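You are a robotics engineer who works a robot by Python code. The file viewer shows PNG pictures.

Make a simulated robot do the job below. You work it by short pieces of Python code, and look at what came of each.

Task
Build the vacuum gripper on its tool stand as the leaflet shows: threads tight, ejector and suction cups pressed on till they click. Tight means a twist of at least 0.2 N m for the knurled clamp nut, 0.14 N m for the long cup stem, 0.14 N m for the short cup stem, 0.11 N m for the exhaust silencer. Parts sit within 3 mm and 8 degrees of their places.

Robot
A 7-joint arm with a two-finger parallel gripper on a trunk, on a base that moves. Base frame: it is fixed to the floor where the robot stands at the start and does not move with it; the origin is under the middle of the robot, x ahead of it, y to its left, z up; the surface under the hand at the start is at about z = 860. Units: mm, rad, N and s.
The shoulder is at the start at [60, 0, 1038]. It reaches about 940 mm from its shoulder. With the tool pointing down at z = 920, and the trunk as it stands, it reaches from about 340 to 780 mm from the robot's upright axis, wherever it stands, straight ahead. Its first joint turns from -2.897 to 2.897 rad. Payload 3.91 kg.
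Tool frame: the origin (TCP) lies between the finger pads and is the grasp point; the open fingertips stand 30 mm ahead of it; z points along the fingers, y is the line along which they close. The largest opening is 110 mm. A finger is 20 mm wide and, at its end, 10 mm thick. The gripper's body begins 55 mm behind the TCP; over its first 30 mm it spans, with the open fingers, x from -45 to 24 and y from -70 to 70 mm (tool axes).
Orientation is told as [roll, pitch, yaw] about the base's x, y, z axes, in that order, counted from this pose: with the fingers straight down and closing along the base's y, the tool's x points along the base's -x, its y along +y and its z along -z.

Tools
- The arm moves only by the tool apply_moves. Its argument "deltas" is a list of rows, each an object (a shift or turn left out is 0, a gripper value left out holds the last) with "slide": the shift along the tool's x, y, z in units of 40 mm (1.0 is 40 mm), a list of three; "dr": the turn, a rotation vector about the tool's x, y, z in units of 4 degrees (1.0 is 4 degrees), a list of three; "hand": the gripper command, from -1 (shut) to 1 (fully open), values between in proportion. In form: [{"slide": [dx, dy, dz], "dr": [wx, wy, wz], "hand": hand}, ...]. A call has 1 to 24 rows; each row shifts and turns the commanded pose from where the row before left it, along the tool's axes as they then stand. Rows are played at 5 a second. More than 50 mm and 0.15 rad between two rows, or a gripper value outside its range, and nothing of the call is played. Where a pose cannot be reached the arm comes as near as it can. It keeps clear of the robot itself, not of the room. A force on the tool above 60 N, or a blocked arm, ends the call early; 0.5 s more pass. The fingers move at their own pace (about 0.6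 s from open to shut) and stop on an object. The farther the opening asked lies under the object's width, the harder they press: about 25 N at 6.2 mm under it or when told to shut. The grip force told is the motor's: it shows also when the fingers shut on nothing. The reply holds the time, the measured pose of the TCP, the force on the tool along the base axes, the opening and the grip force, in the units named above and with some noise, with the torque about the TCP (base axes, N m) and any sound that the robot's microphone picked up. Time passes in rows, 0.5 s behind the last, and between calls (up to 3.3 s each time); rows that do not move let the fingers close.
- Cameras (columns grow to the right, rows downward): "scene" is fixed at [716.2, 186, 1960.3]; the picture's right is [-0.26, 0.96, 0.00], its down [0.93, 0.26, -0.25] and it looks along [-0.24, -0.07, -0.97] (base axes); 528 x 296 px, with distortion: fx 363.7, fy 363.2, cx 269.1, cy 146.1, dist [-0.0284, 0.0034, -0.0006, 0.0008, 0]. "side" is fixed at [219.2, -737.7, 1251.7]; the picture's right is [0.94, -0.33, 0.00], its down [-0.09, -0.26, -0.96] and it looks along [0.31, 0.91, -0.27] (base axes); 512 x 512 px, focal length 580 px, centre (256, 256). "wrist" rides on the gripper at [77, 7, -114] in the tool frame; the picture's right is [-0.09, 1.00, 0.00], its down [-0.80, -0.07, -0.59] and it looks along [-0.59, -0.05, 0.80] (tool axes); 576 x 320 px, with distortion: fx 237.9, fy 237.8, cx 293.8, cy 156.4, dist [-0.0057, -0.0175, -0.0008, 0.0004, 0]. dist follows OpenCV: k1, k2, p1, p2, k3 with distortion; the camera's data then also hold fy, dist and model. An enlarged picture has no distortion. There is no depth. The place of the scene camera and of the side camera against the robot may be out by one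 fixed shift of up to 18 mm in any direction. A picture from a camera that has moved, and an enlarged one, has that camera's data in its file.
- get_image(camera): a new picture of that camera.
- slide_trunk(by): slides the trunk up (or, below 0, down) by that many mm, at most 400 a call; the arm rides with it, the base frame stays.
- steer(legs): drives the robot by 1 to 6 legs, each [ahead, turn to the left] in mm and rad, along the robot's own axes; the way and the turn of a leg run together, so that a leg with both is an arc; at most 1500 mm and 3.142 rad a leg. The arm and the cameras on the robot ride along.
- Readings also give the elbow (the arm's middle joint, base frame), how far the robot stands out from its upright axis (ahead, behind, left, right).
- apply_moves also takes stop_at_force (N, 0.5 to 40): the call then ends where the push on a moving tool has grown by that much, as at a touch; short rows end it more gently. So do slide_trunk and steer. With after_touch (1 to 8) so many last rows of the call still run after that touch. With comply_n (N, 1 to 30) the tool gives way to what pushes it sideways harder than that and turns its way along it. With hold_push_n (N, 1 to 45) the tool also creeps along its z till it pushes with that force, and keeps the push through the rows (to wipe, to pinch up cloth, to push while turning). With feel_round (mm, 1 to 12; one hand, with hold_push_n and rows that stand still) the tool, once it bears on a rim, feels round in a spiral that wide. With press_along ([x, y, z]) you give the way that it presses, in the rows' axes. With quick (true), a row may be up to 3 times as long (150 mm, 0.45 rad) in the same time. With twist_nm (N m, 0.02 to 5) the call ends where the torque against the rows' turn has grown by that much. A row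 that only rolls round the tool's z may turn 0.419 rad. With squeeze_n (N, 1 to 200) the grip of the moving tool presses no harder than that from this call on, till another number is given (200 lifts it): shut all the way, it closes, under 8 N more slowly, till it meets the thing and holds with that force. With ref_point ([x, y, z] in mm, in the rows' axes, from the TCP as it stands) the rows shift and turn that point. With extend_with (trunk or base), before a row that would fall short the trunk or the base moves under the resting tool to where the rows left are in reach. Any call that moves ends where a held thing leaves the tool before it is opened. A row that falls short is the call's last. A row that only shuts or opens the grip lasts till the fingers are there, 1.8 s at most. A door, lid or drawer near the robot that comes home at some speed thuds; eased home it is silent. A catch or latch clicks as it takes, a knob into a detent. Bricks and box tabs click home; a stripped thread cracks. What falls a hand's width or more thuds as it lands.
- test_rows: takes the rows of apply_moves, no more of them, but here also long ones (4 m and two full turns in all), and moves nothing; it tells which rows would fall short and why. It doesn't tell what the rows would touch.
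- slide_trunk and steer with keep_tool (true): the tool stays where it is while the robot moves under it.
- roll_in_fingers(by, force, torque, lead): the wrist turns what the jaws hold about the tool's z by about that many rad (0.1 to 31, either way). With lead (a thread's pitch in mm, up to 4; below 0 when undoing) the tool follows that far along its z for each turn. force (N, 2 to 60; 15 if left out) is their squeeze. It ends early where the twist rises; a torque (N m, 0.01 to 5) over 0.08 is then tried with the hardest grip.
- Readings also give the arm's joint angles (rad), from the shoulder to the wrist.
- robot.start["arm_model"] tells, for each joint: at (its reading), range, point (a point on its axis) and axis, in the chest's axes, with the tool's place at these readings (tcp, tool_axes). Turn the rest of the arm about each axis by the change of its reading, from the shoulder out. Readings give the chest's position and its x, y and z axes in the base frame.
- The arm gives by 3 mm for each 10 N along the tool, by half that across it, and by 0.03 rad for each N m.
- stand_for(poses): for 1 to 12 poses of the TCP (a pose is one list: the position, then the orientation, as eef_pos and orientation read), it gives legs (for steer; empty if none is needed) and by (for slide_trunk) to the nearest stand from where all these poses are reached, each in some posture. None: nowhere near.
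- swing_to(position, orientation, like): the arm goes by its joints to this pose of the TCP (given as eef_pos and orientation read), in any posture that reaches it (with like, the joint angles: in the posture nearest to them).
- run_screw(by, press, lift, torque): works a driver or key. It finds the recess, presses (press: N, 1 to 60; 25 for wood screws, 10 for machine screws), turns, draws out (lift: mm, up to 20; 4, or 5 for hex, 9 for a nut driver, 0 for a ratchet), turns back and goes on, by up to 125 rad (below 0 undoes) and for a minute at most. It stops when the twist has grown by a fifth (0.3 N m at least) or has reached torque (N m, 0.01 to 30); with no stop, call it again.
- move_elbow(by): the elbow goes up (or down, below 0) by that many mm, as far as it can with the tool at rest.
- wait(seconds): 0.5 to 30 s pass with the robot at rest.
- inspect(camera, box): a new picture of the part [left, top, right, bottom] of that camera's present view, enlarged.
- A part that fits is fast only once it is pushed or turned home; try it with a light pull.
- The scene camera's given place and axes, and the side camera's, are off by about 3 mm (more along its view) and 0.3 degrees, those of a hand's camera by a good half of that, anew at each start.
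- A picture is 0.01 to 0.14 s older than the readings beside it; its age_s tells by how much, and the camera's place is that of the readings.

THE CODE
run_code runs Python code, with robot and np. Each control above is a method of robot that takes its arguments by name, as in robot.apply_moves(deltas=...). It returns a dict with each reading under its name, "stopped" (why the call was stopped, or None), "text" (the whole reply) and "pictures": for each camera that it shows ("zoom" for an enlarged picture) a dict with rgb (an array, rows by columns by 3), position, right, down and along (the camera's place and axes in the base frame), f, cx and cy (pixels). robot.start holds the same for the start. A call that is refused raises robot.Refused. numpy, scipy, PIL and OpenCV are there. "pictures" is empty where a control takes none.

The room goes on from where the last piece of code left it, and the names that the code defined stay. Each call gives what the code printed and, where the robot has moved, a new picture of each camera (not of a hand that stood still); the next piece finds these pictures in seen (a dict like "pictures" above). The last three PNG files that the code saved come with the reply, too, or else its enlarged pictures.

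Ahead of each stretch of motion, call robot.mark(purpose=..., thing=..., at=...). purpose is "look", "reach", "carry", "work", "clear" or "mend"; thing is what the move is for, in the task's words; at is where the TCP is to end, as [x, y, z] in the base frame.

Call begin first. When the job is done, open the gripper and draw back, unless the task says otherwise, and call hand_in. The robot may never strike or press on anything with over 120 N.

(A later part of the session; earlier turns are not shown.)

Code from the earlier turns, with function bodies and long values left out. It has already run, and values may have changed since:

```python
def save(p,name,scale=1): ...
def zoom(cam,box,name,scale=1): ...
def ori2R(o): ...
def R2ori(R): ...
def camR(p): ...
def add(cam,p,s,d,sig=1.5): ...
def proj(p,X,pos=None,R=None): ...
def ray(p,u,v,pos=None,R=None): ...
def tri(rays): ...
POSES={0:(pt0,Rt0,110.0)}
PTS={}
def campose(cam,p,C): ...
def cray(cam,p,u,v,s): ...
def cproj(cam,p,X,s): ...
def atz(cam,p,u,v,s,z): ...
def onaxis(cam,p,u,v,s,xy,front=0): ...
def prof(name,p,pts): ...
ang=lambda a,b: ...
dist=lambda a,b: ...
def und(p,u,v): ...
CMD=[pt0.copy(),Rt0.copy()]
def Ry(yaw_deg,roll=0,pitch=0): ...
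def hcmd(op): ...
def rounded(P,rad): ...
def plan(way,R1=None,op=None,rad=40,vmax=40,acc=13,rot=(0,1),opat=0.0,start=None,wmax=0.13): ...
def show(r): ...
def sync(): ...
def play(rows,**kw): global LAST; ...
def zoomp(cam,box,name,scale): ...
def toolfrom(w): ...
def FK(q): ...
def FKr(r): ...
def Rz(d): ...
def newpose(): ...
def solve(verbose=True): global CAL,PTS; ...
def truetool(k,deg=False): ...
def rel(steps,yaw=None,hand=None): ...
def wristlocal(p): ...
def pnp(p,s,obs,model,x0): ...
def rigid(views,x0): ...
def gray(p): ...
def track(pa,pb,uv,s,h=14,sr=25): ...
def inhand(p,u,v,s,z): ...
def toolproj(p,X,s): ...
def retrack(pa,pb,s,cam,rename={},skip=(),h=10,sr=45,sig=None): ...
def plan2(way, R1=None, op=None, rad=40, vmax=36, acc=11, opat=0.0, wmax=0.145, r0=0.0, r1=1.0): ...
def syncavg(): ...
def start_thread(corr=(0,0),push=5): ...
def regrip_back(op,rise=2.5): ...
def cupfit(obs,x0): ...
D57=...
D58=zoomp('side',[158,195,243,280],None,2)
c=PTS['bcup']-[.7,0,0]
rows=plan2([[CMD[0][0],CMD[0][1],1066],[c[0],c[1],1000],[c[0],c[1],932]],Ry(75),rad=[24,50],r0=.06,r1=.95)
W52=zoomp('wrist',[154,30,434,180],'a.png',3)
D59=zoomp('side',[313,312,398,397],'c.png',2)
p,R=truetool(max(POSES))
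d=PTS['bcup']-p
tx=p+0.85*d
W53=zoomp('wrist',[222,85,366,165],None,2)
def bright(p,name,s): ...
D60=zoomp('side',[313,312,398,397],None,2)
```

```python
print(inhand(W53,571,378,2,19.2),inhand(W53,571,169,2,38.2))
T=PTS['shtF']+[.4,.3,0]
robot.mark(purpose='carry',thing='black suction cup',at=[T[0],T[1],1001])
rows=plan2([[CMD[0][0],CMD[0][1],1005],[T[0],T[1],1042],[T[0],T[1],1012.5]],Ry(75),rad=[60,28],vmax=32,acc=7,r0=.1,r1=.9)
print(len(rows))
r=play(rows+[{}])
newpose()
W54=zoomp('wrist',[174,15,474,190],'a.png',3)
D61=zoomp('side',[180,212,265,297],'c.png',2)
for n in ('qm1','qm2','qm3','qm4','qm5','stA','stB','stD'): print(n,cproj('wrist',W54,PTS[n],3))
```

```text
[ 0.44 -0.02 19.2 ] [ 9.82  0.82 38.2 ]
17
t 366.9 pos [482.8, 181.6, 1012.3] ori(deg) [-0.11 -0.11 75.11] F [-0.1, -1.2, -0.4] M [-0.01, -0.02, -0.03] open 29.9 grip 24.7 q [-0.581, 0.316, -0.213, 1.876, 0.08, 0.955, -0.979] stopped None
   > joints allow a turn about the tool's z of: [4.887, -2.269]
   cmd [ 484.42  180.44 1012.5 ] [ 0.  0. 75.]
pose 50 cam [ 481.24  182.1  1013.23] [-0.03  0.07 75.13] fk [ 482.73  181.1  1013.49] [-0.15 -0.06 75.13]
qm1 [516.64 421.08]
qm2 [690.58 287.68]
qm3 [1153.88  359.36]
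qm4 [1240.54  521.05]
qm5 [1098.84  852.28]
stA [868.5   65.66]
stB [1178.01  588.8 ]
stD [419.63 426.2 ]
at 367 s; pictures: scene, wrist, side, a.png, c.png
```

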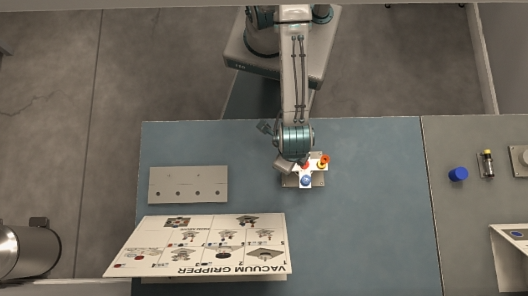

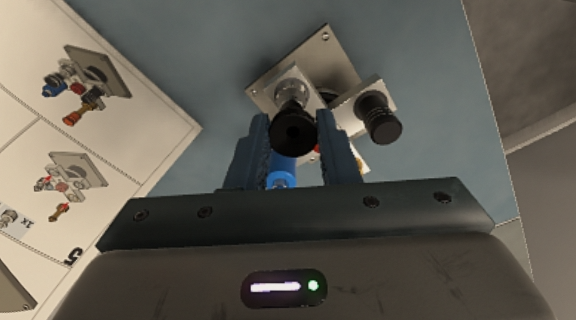

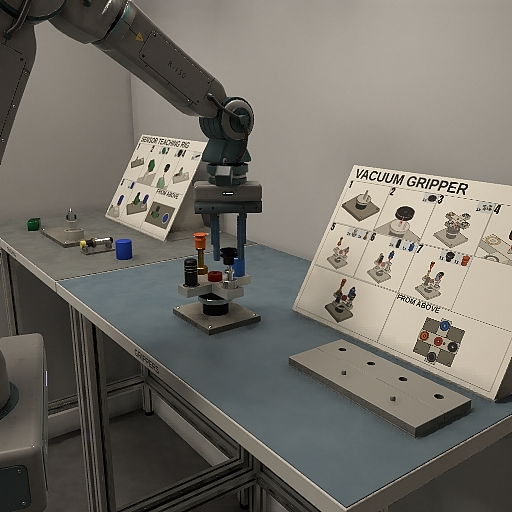

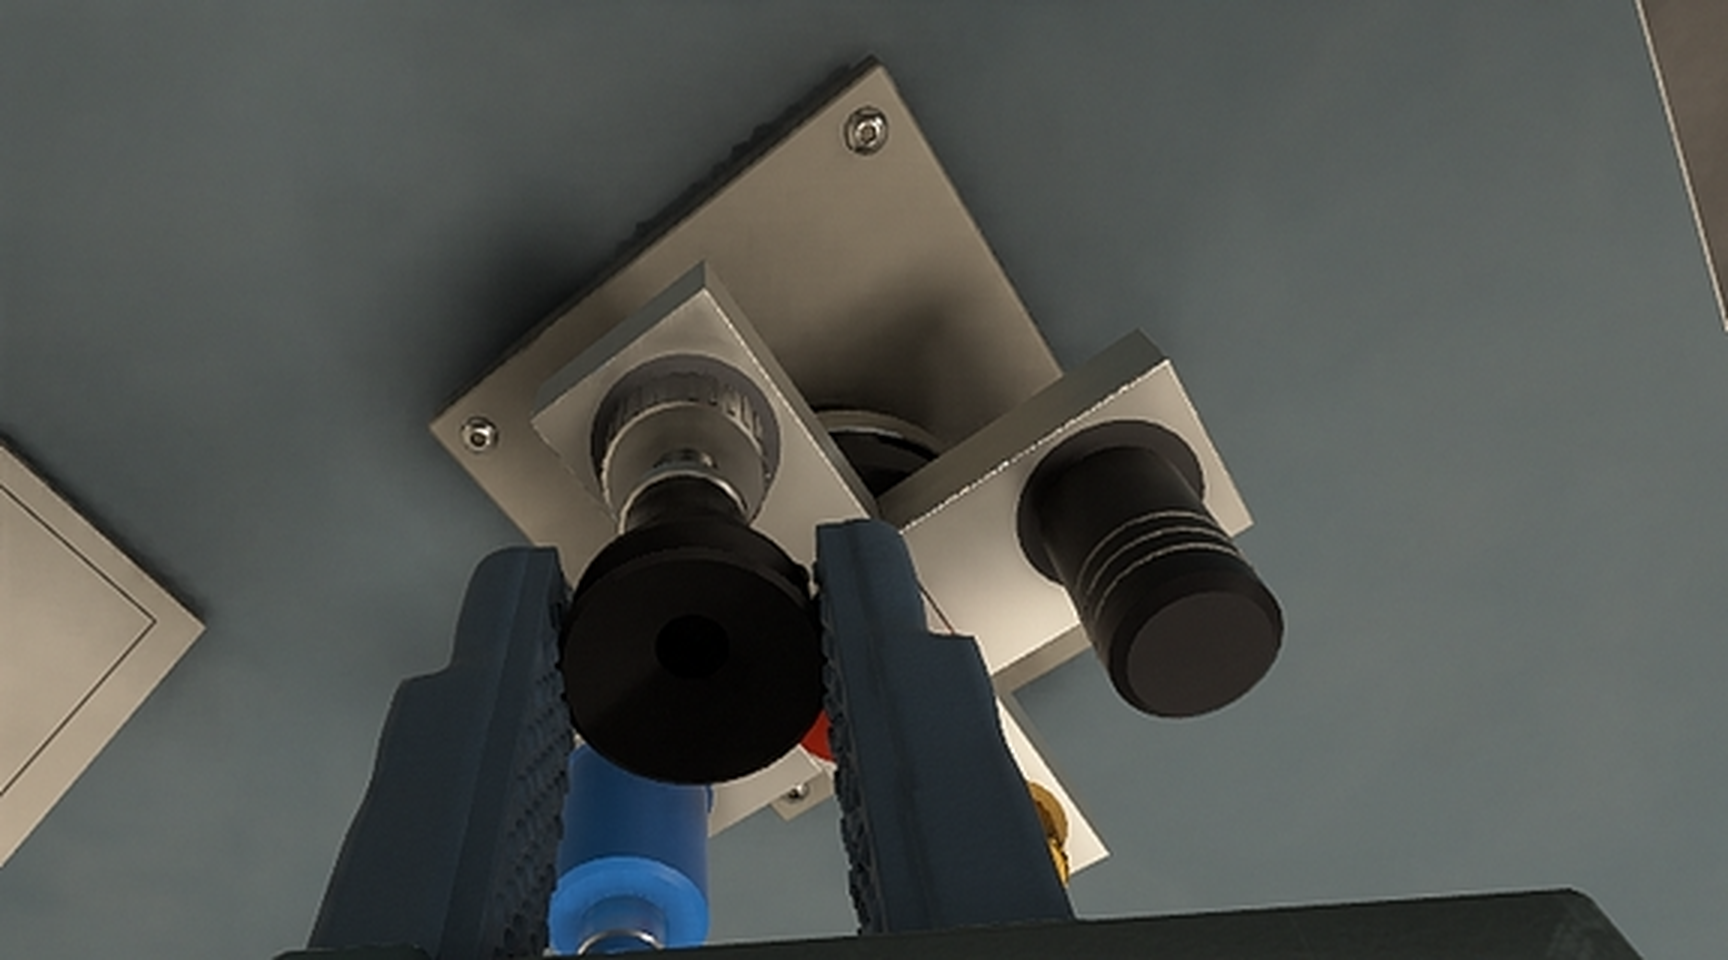

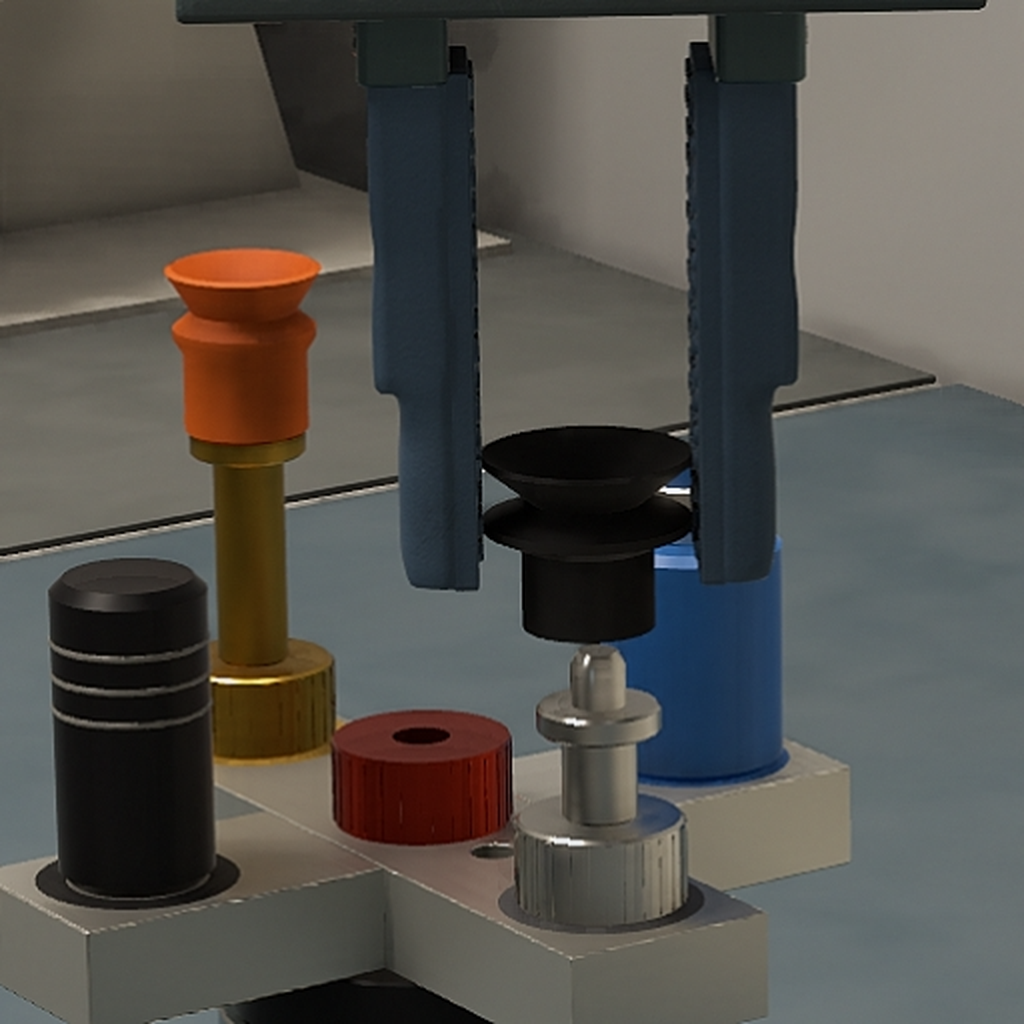

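```python
add('wrist',W54,3,dict(qm1=(531,421),qm2=(705,289),qm3=(1168,360),qm4=(1254,522),qm5=(1110,853),stA=(880,66),stD=(430,427)),1.7)
add('side',D61,2,{'F++':(478,591),'F+-':(702,585)},2.5)
solve(['shtF'])
p,R=truetool(max(POSES)); base=p+R@[.35,0,38.2]; d=PTS['shtF']-base; print(base,d,cproj('side',D61,base,2),cproj('side',D61,PTS['shtF'],2))
assert np.abs(d[:2]).max()<2.2
CMD[0]=p.copy(); CMD[1]=Ry(75)
steps=[[d[0]*.55,d[1]*.55,-.8],[d[0]*.3,d[1]*.3,-1.2]]+[[0,0,-1]]*10
r=play(rel(steps),stop_at_force=5)
D62=zoomp('side',[180,212,265,297],'c.png',2)
```

```text
cost 176.0 938 [ 0.17  0.46  1.11 -1.97  4.35  0.42 -0.27  0.88 -0.06]
bad wrist 1 F-+ [-0.22 -3.06]
shtF [483.96 180.13 970.94]
tool 50 [ 482.93  181.33 1012.82] [-0.11 -0.03 75.11]
[482.91 180.99 974.62] [ 1.05 -0.86 -3.68] [589.85 624.03] [598.98 649.56]
t 369.6 pos [484.2, 181.0, 1001.4] ori(deg) [-0.11 -0.11 75.11] F [-0.5, 0.3, 3.2] M [0.0, 0.0, -0.01] open 29.9 grip 25.5 q [-0.576, 0.333, -0.209, 1.887, 0.086, 0.929, -0.986] stopped None
   > joints allow a turn about the tool's z of: [4.887, -2.967]
   cmd [ 483.82  180.6  1000.82] [ 0.  0. 75.]
at 370 s; pictures: scene, wrist, side, c.png
```

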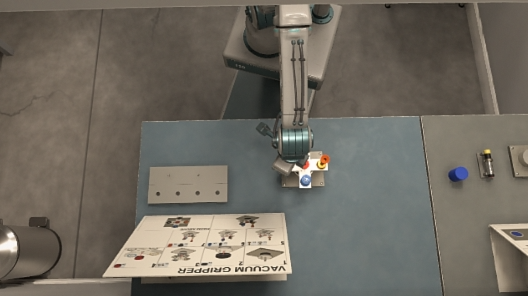

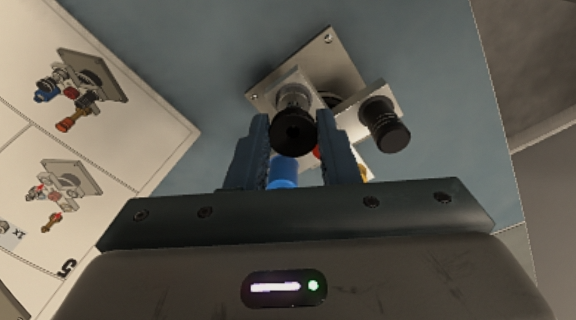

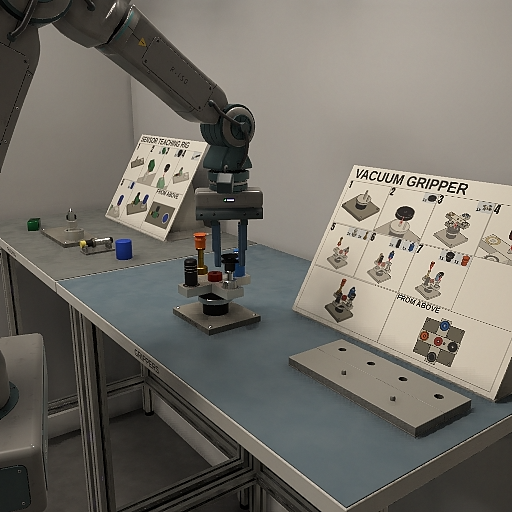

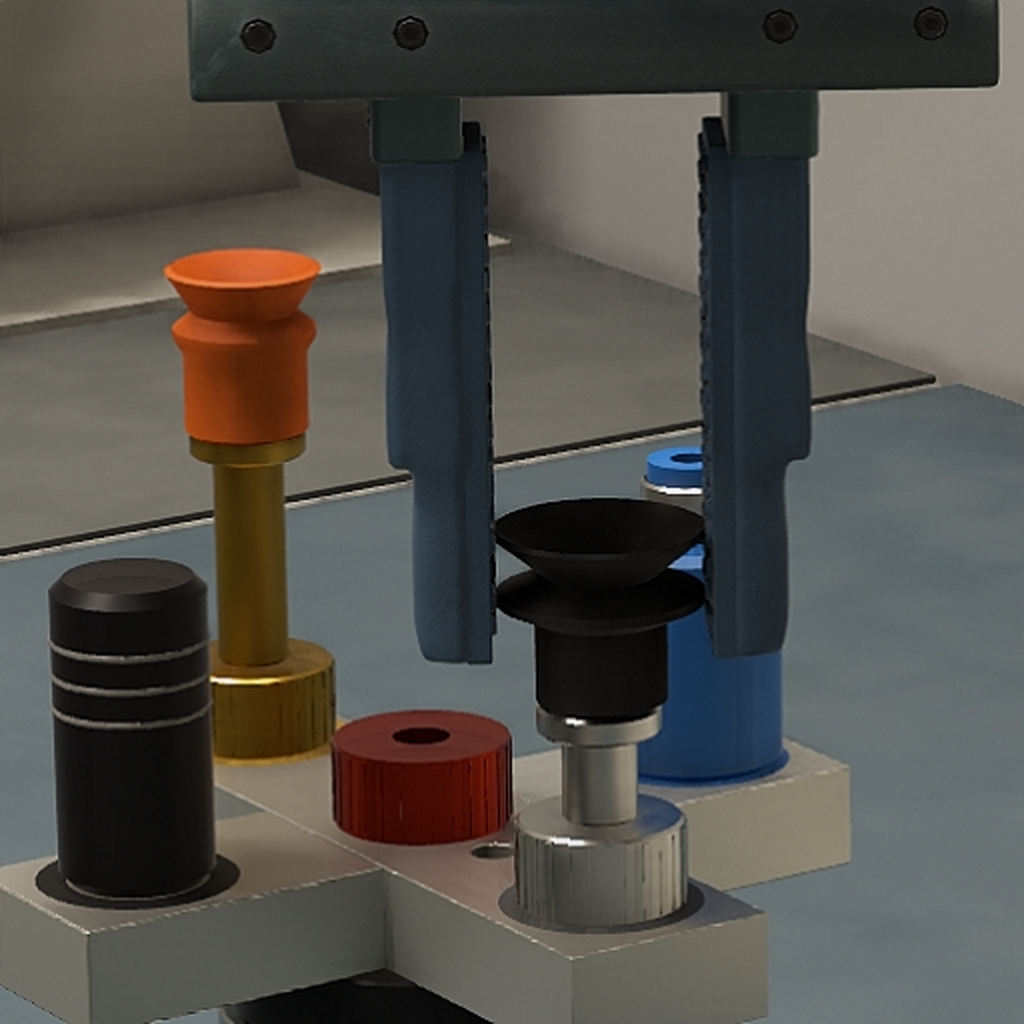

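```python
robot.mark(purpose='work',thing='black suction cup',at=[484,180.5,1001])
r=play(rel([[0,0,-.8]]*7)+[{},{}],stop_at_force=22)
D63=zoomp('side',[180,212,265,297],None,2)
print(track(D62,D63,(600,530),2,25,15))
if 'heard' in r['text'] and not r['stopped']:
    f=r['mean force'][2]; up=(f+2.8)*0.43; print(f,up)
    r=play(rel([[0,0,up*k] for k in (.28,.28,.2,.14,.1)])+[{},{},{},{}])
    D64=zoomp('side',[180,212,265,297],'c.png',2)
    print(track(D63,D64,(600,535),2,25,15))
```

```text
t 371.5 pos [483.9, 180.2, 1000.3] ori(deg) [-0.11 -0.23 75.11] F [-1.2, 1.8, 14.4] M [0.04, 0.12, -0.02] open 29.9 grip 25.4 q [-0.572, 0.335, -0.208, 1.888, 0.087, 0.923, -0.988] stopped None
   > mean force: [-2.21, 1.59, 14.39]
   > joints allow a turn about the tool's z of: [4.887, -2.967]
   > heard: snap
   cmd [483.82 180.6  995.22] [ 0.  0. 75.]
(array([-4.01,  6.11]), np.float32(0.9915584))
14.39 7.3917
t 373.4 pos [484.2, 180.3, 1000.4] ori(deg) [-0.06 -0.06 75.11] F [-2.2, 1.3, -2.5] M [0.01, -0.04, -0.04] open 29.9 grip 25.3 q [-0.572, 0.335, -0.208, 1.887, 0.086, 0.927, -0.984] stopped None
   > mean force: [-2.63, 1.21, -2.08]
   > joints allow a turn about the tool's z of: [4.887, -2.967]
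   cmd [ 483.82  180.6  1002.61] [ 0.  0. 75.]
(array([-0.02, -0.23]), np.float32(0.9955987))
at 373 s; pictures: scene, wrist, side, c.png
```

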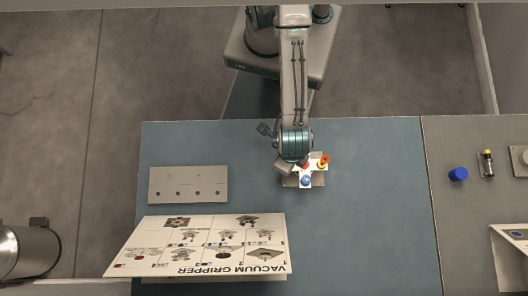

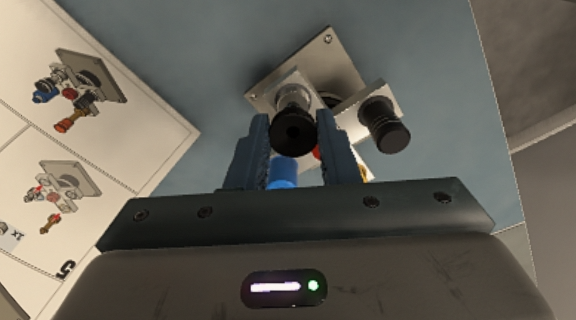

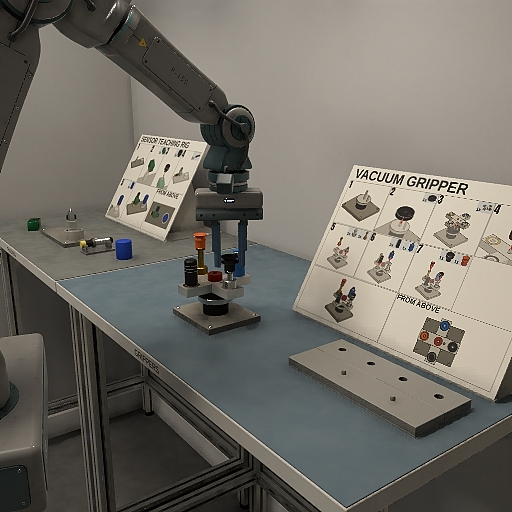

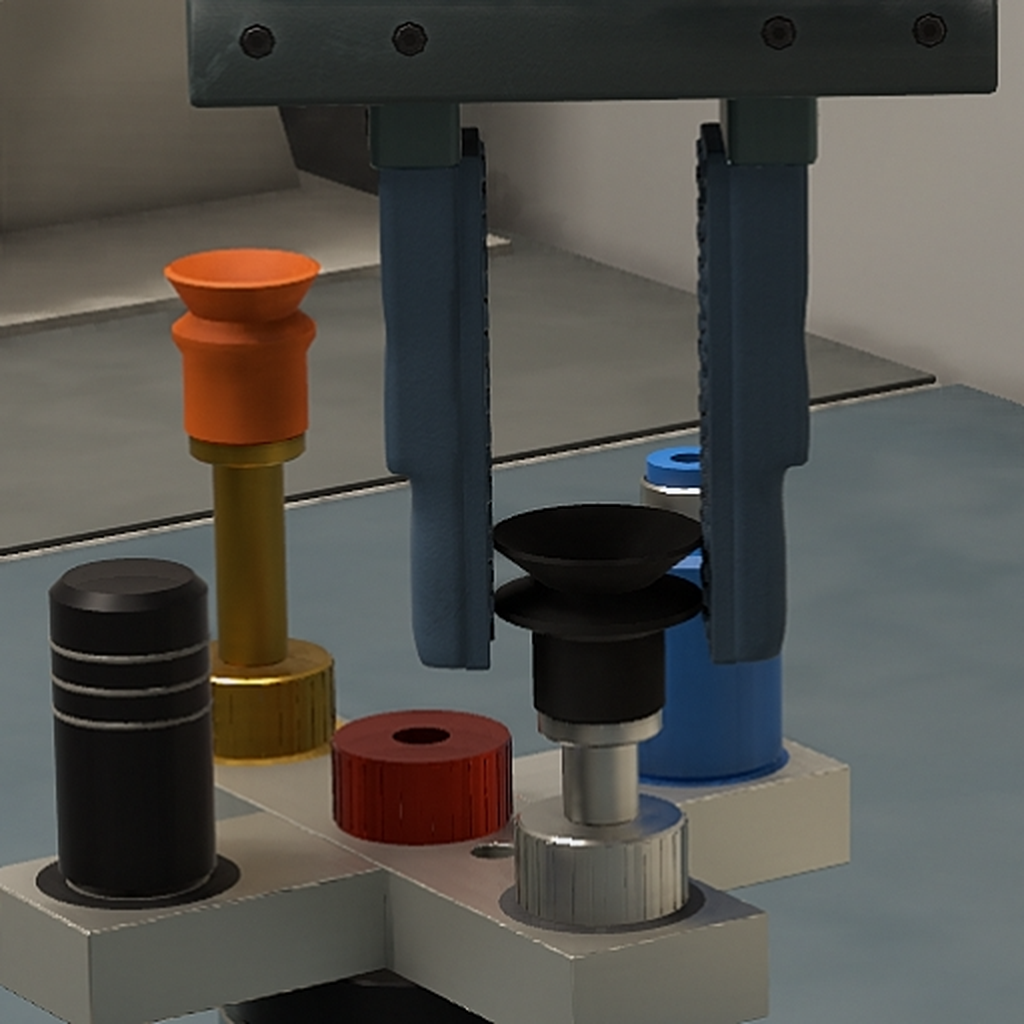

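```python
robot.mark(purpose='clear', thing='black suction cup', at=[440,70,1130])
r=play([dict(hand=hcmd(46))])
r=play(plan2([[CMD[0][0],CMD[0][1],1090],[440,70,1130]],Ry(40),op=110,opat=.5,rad=45,r0=.25))
print(r['text'] if isinstance(r,dict) else r)
zoomp('side',[165,222,265,322],'c.png',2)
zoomp('scene',[258,138,346,192],'b.png',3)
```

```text
t 374.0 pos [486.5, 180.2, 1002.5] ori(deg) [-0.06 -0.06 75.06] F [0.4, -0.8, -0.5] M [0.02, 0.04, -0.01] open 45.6 grip 0.1 q [-0.571, 0.335, -0.208, 1.883, 0.086, 0.93, -0.986] stopped None
   > mean force: [-1.11, 0.63, -0.64]
   > joints allow a turn about the tool's z of: [4.887, -2.967]
   cmd [ 483.82  180.6  1002.61] [ 0.  0. 75.]
t 376.5 pos [441.5, 68.2, 1130.2] ori(deg) [ 0.17 -0.23 40.22] F [0.3, -0.4, -0.3] M [0.01, 0.0, 0.0] open 109.6 grip 0.1 q [-0.485, 0.019, -0.312, 1.899, 0.01, 1.222, -0.534] stopped None
   > joints allow a turn about the tool's z of: [3.491, -2.443]
   cmd [ 440.   70. 1130.] [ 0.  0. 40.]
t: 376.5
eef_pos: [441.5, 68.2, 1130.2]
orientation: [0.003, -0.004, 0.702]
wrist_force: [0.3, -0.4, -0.3]
moment: [0.01, 0.0, 0.0]
opening: 109.6
gripper_force: 0.1
joint angles: [-0.485, 0.019, -0.312, 1.899, 0.01, 1.222, -0.534]
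elbow: [102.2, 10.7, 1417.8]
joints allow a turn about the tool's z of: [3.491, -2.443]
trunk travel left (down, up): [-484.0, 126.0]
robot x, y, heading: [1.2, -1.0, -0.003]
stands out: [495.0, 250.0, 258.0, 258.0]
chest position: [-0.7, 0.1, 1038.8]
chest axes: [[1.0, 0.0, -0.0001], [0.0, 1.0, -0.0001], [0.0001, 0.0001, 1.0]]
at 376 s; pictures: scene, wrist, side, c.png, b.png
```

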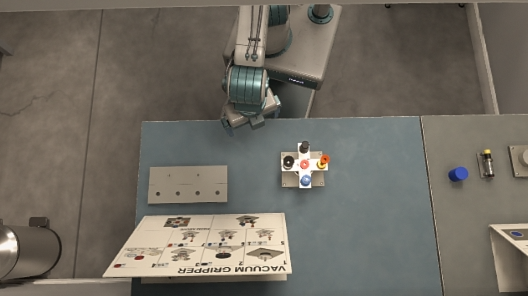

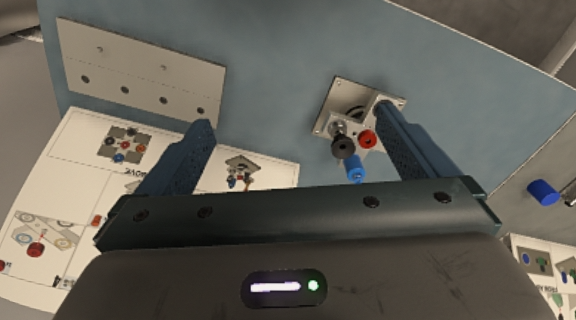

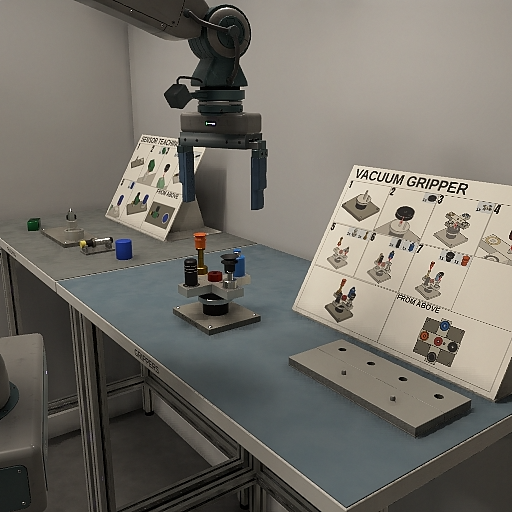

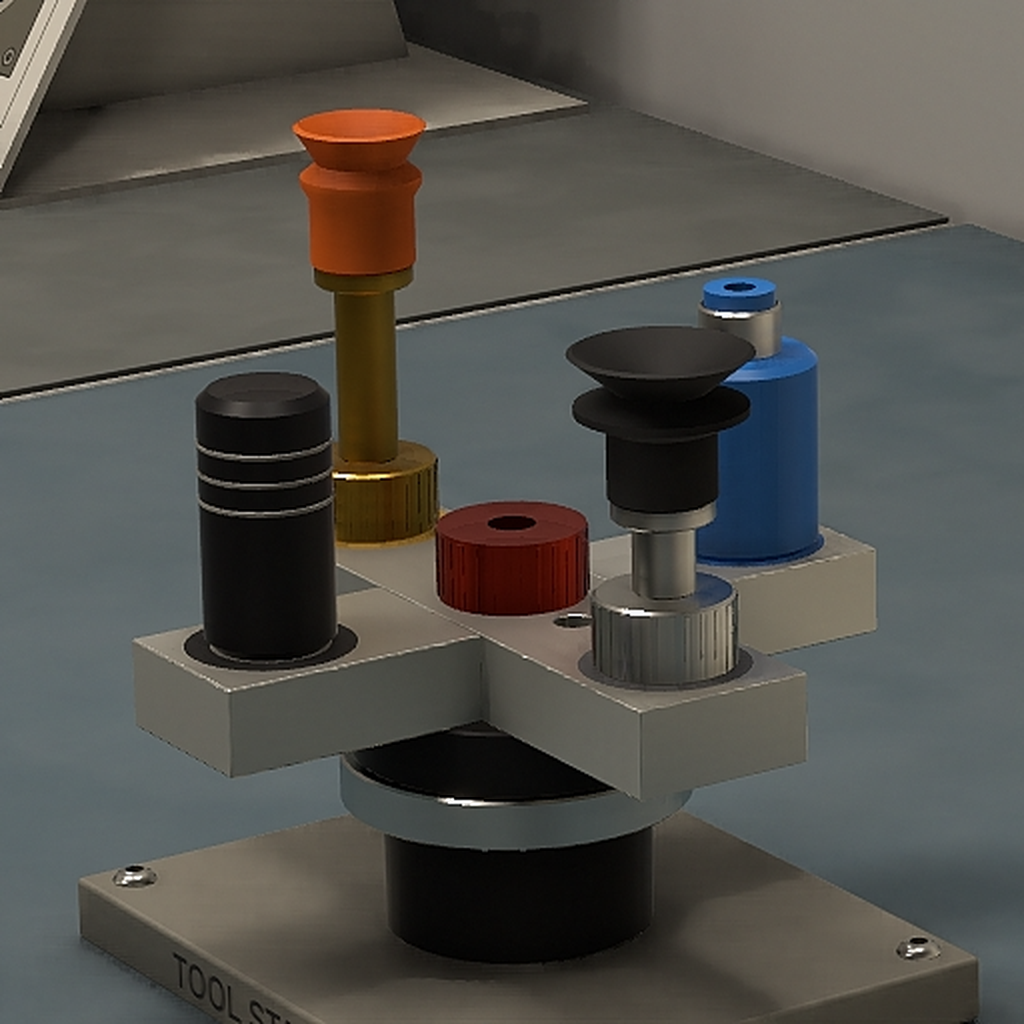

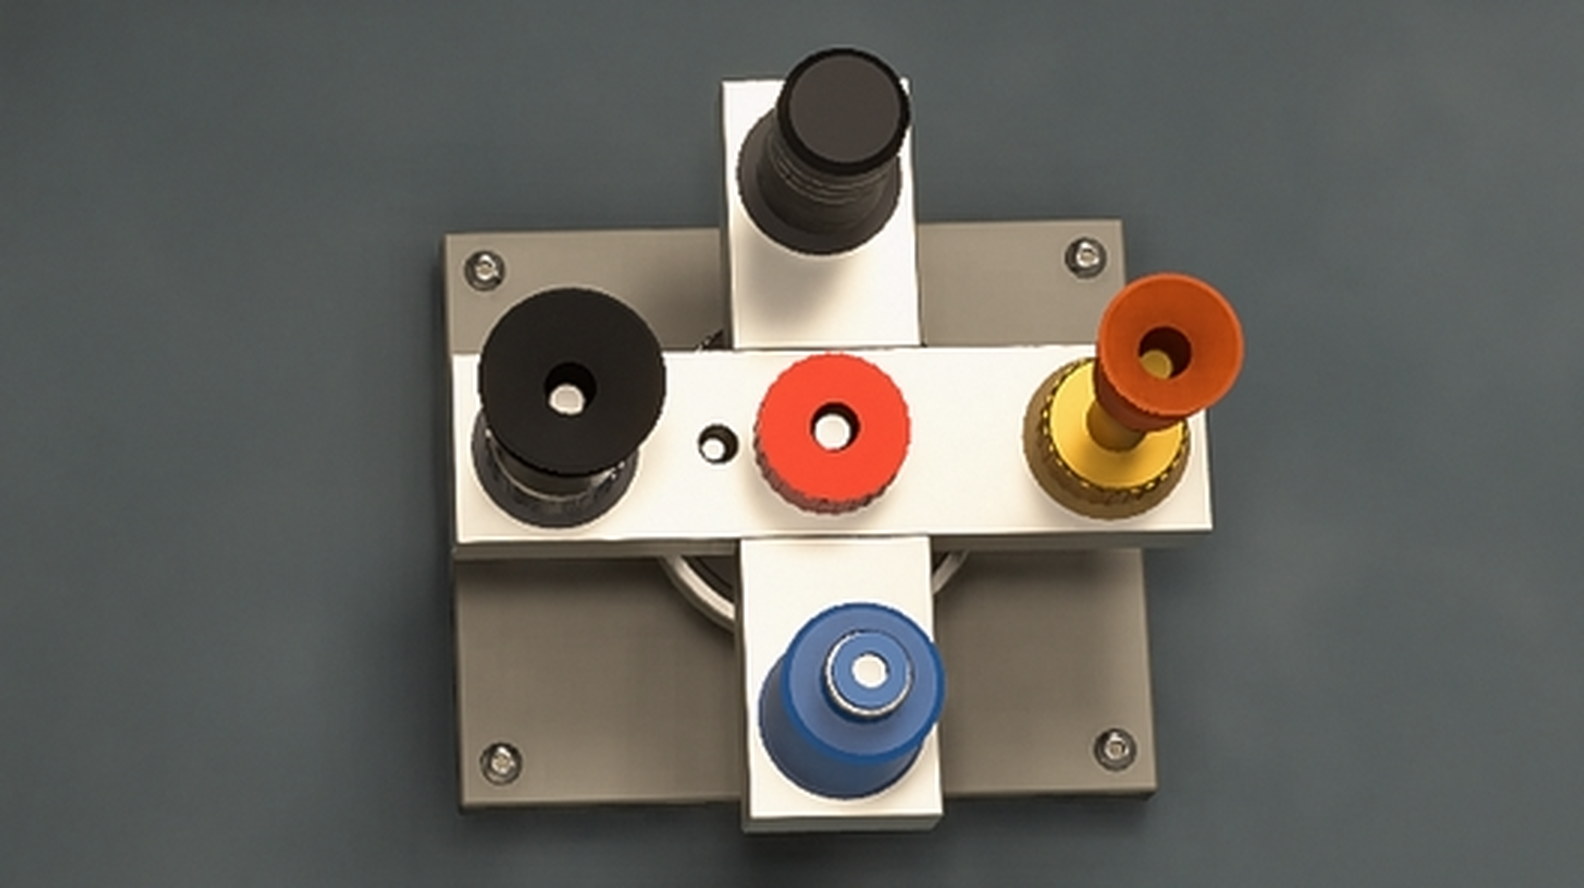

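```python
zoomp('side',[290,160,512,382],'a.png',2)
zoomp('side',[400,305,475,380],'b.png',2)
zoomp('side',[312,272,370,330],'c.png',2)
```

```text
at 376 s; pictures: a.png, b.png, c.png
```

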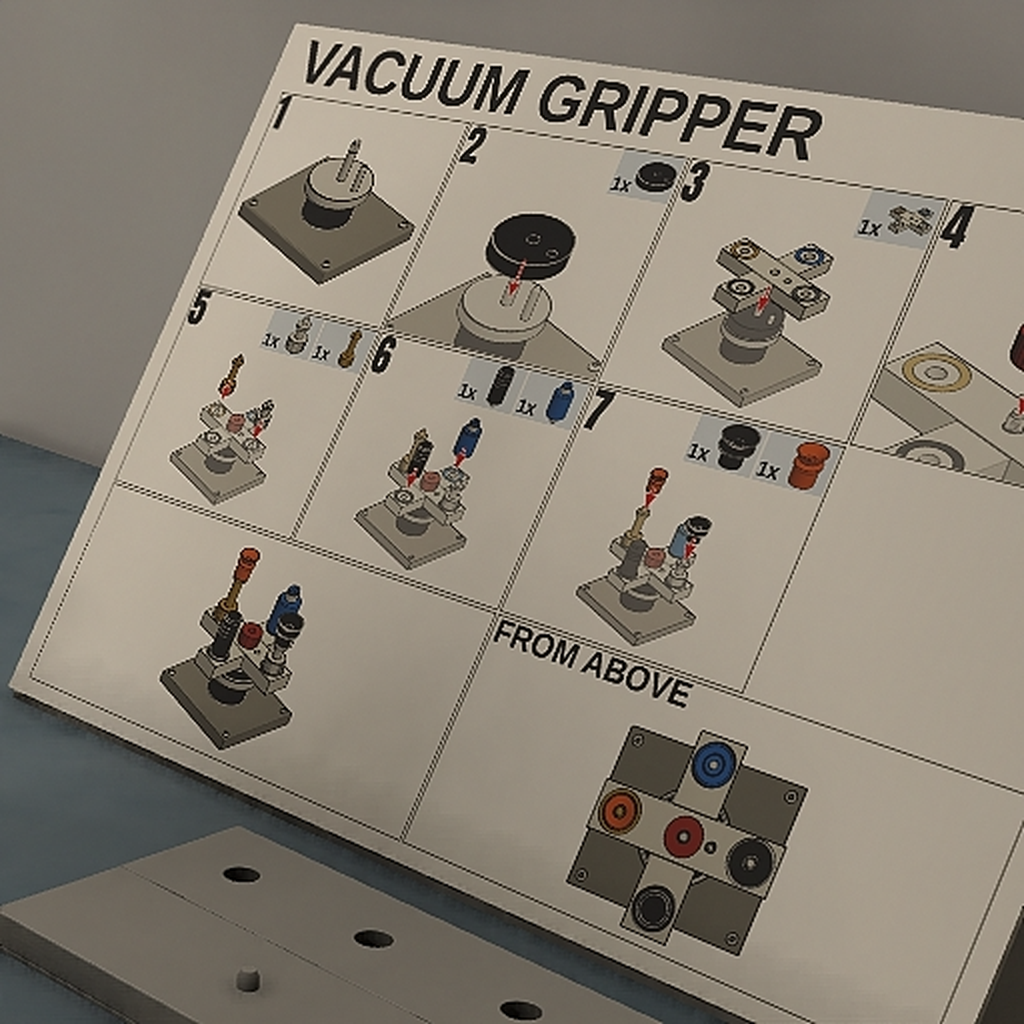

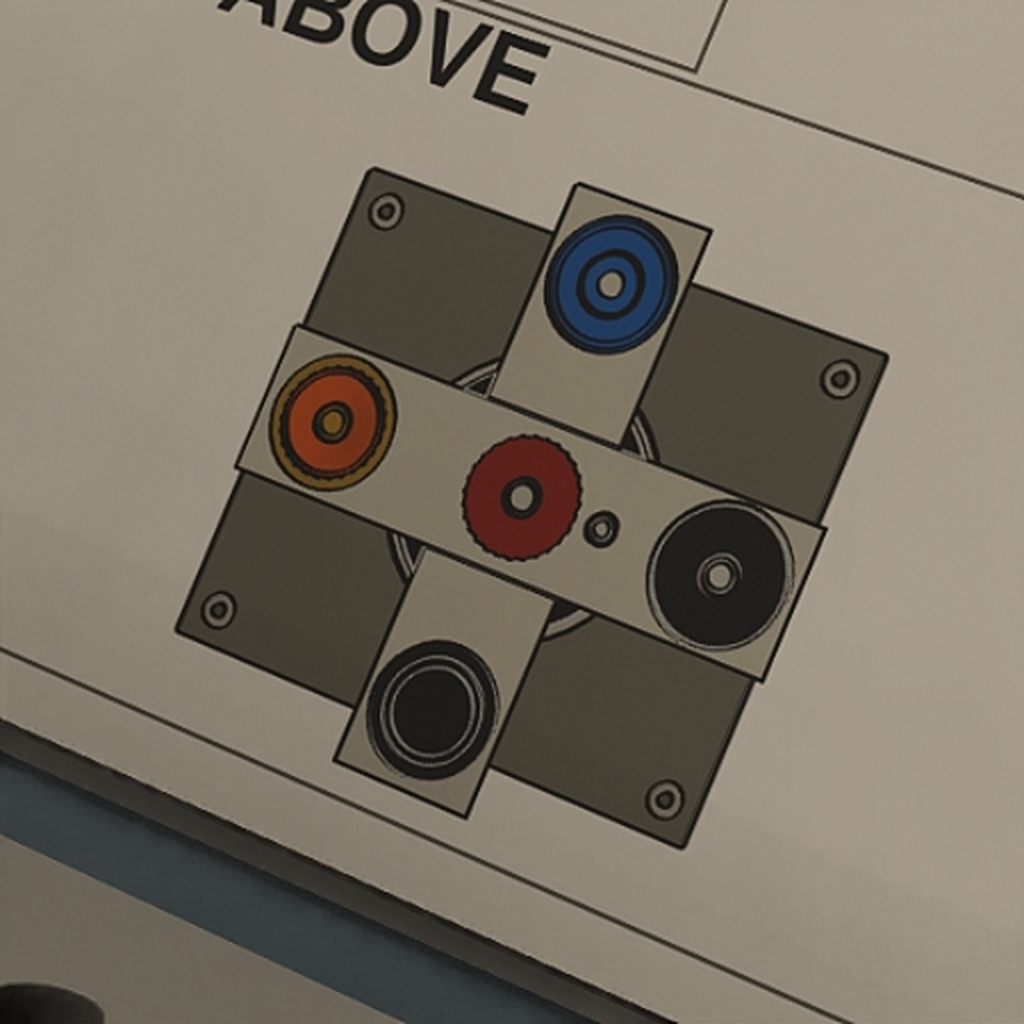

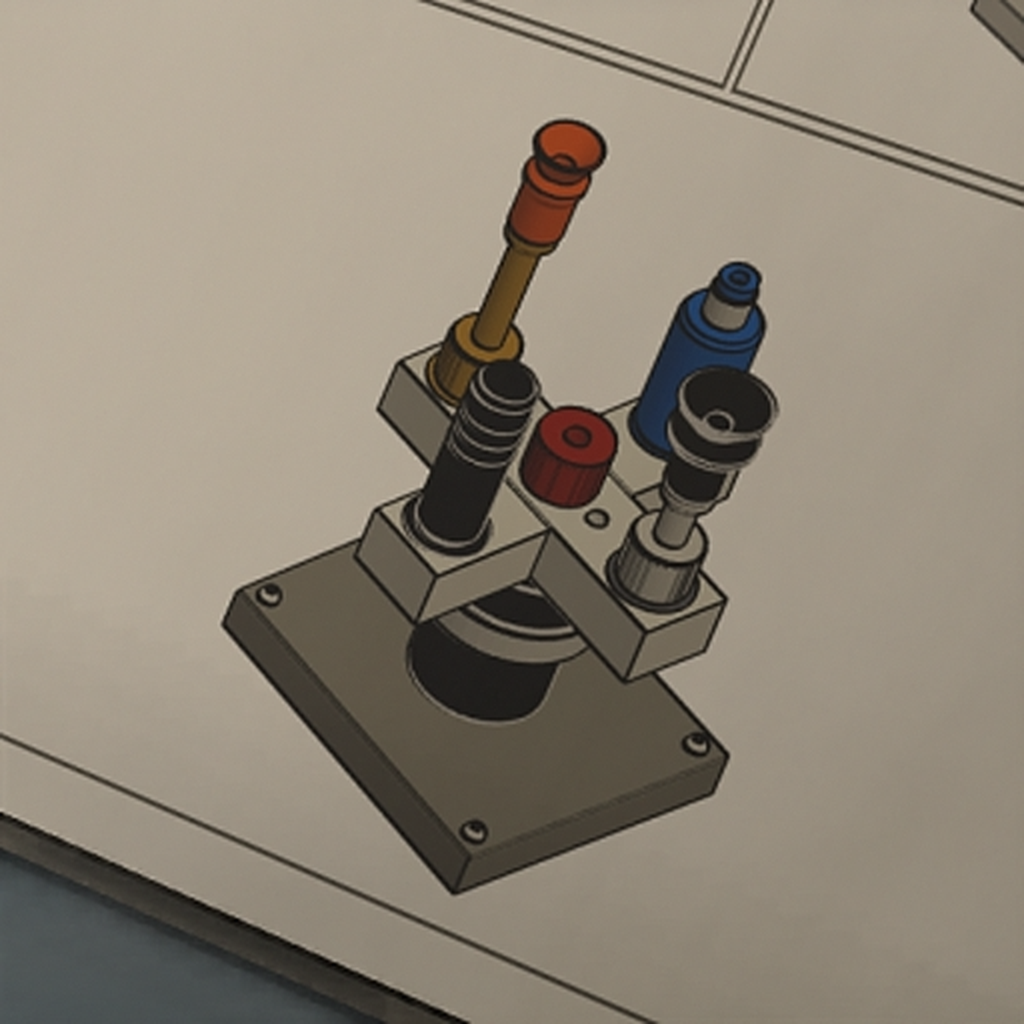

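Request:
hand_in()

```text
Handed in.
```

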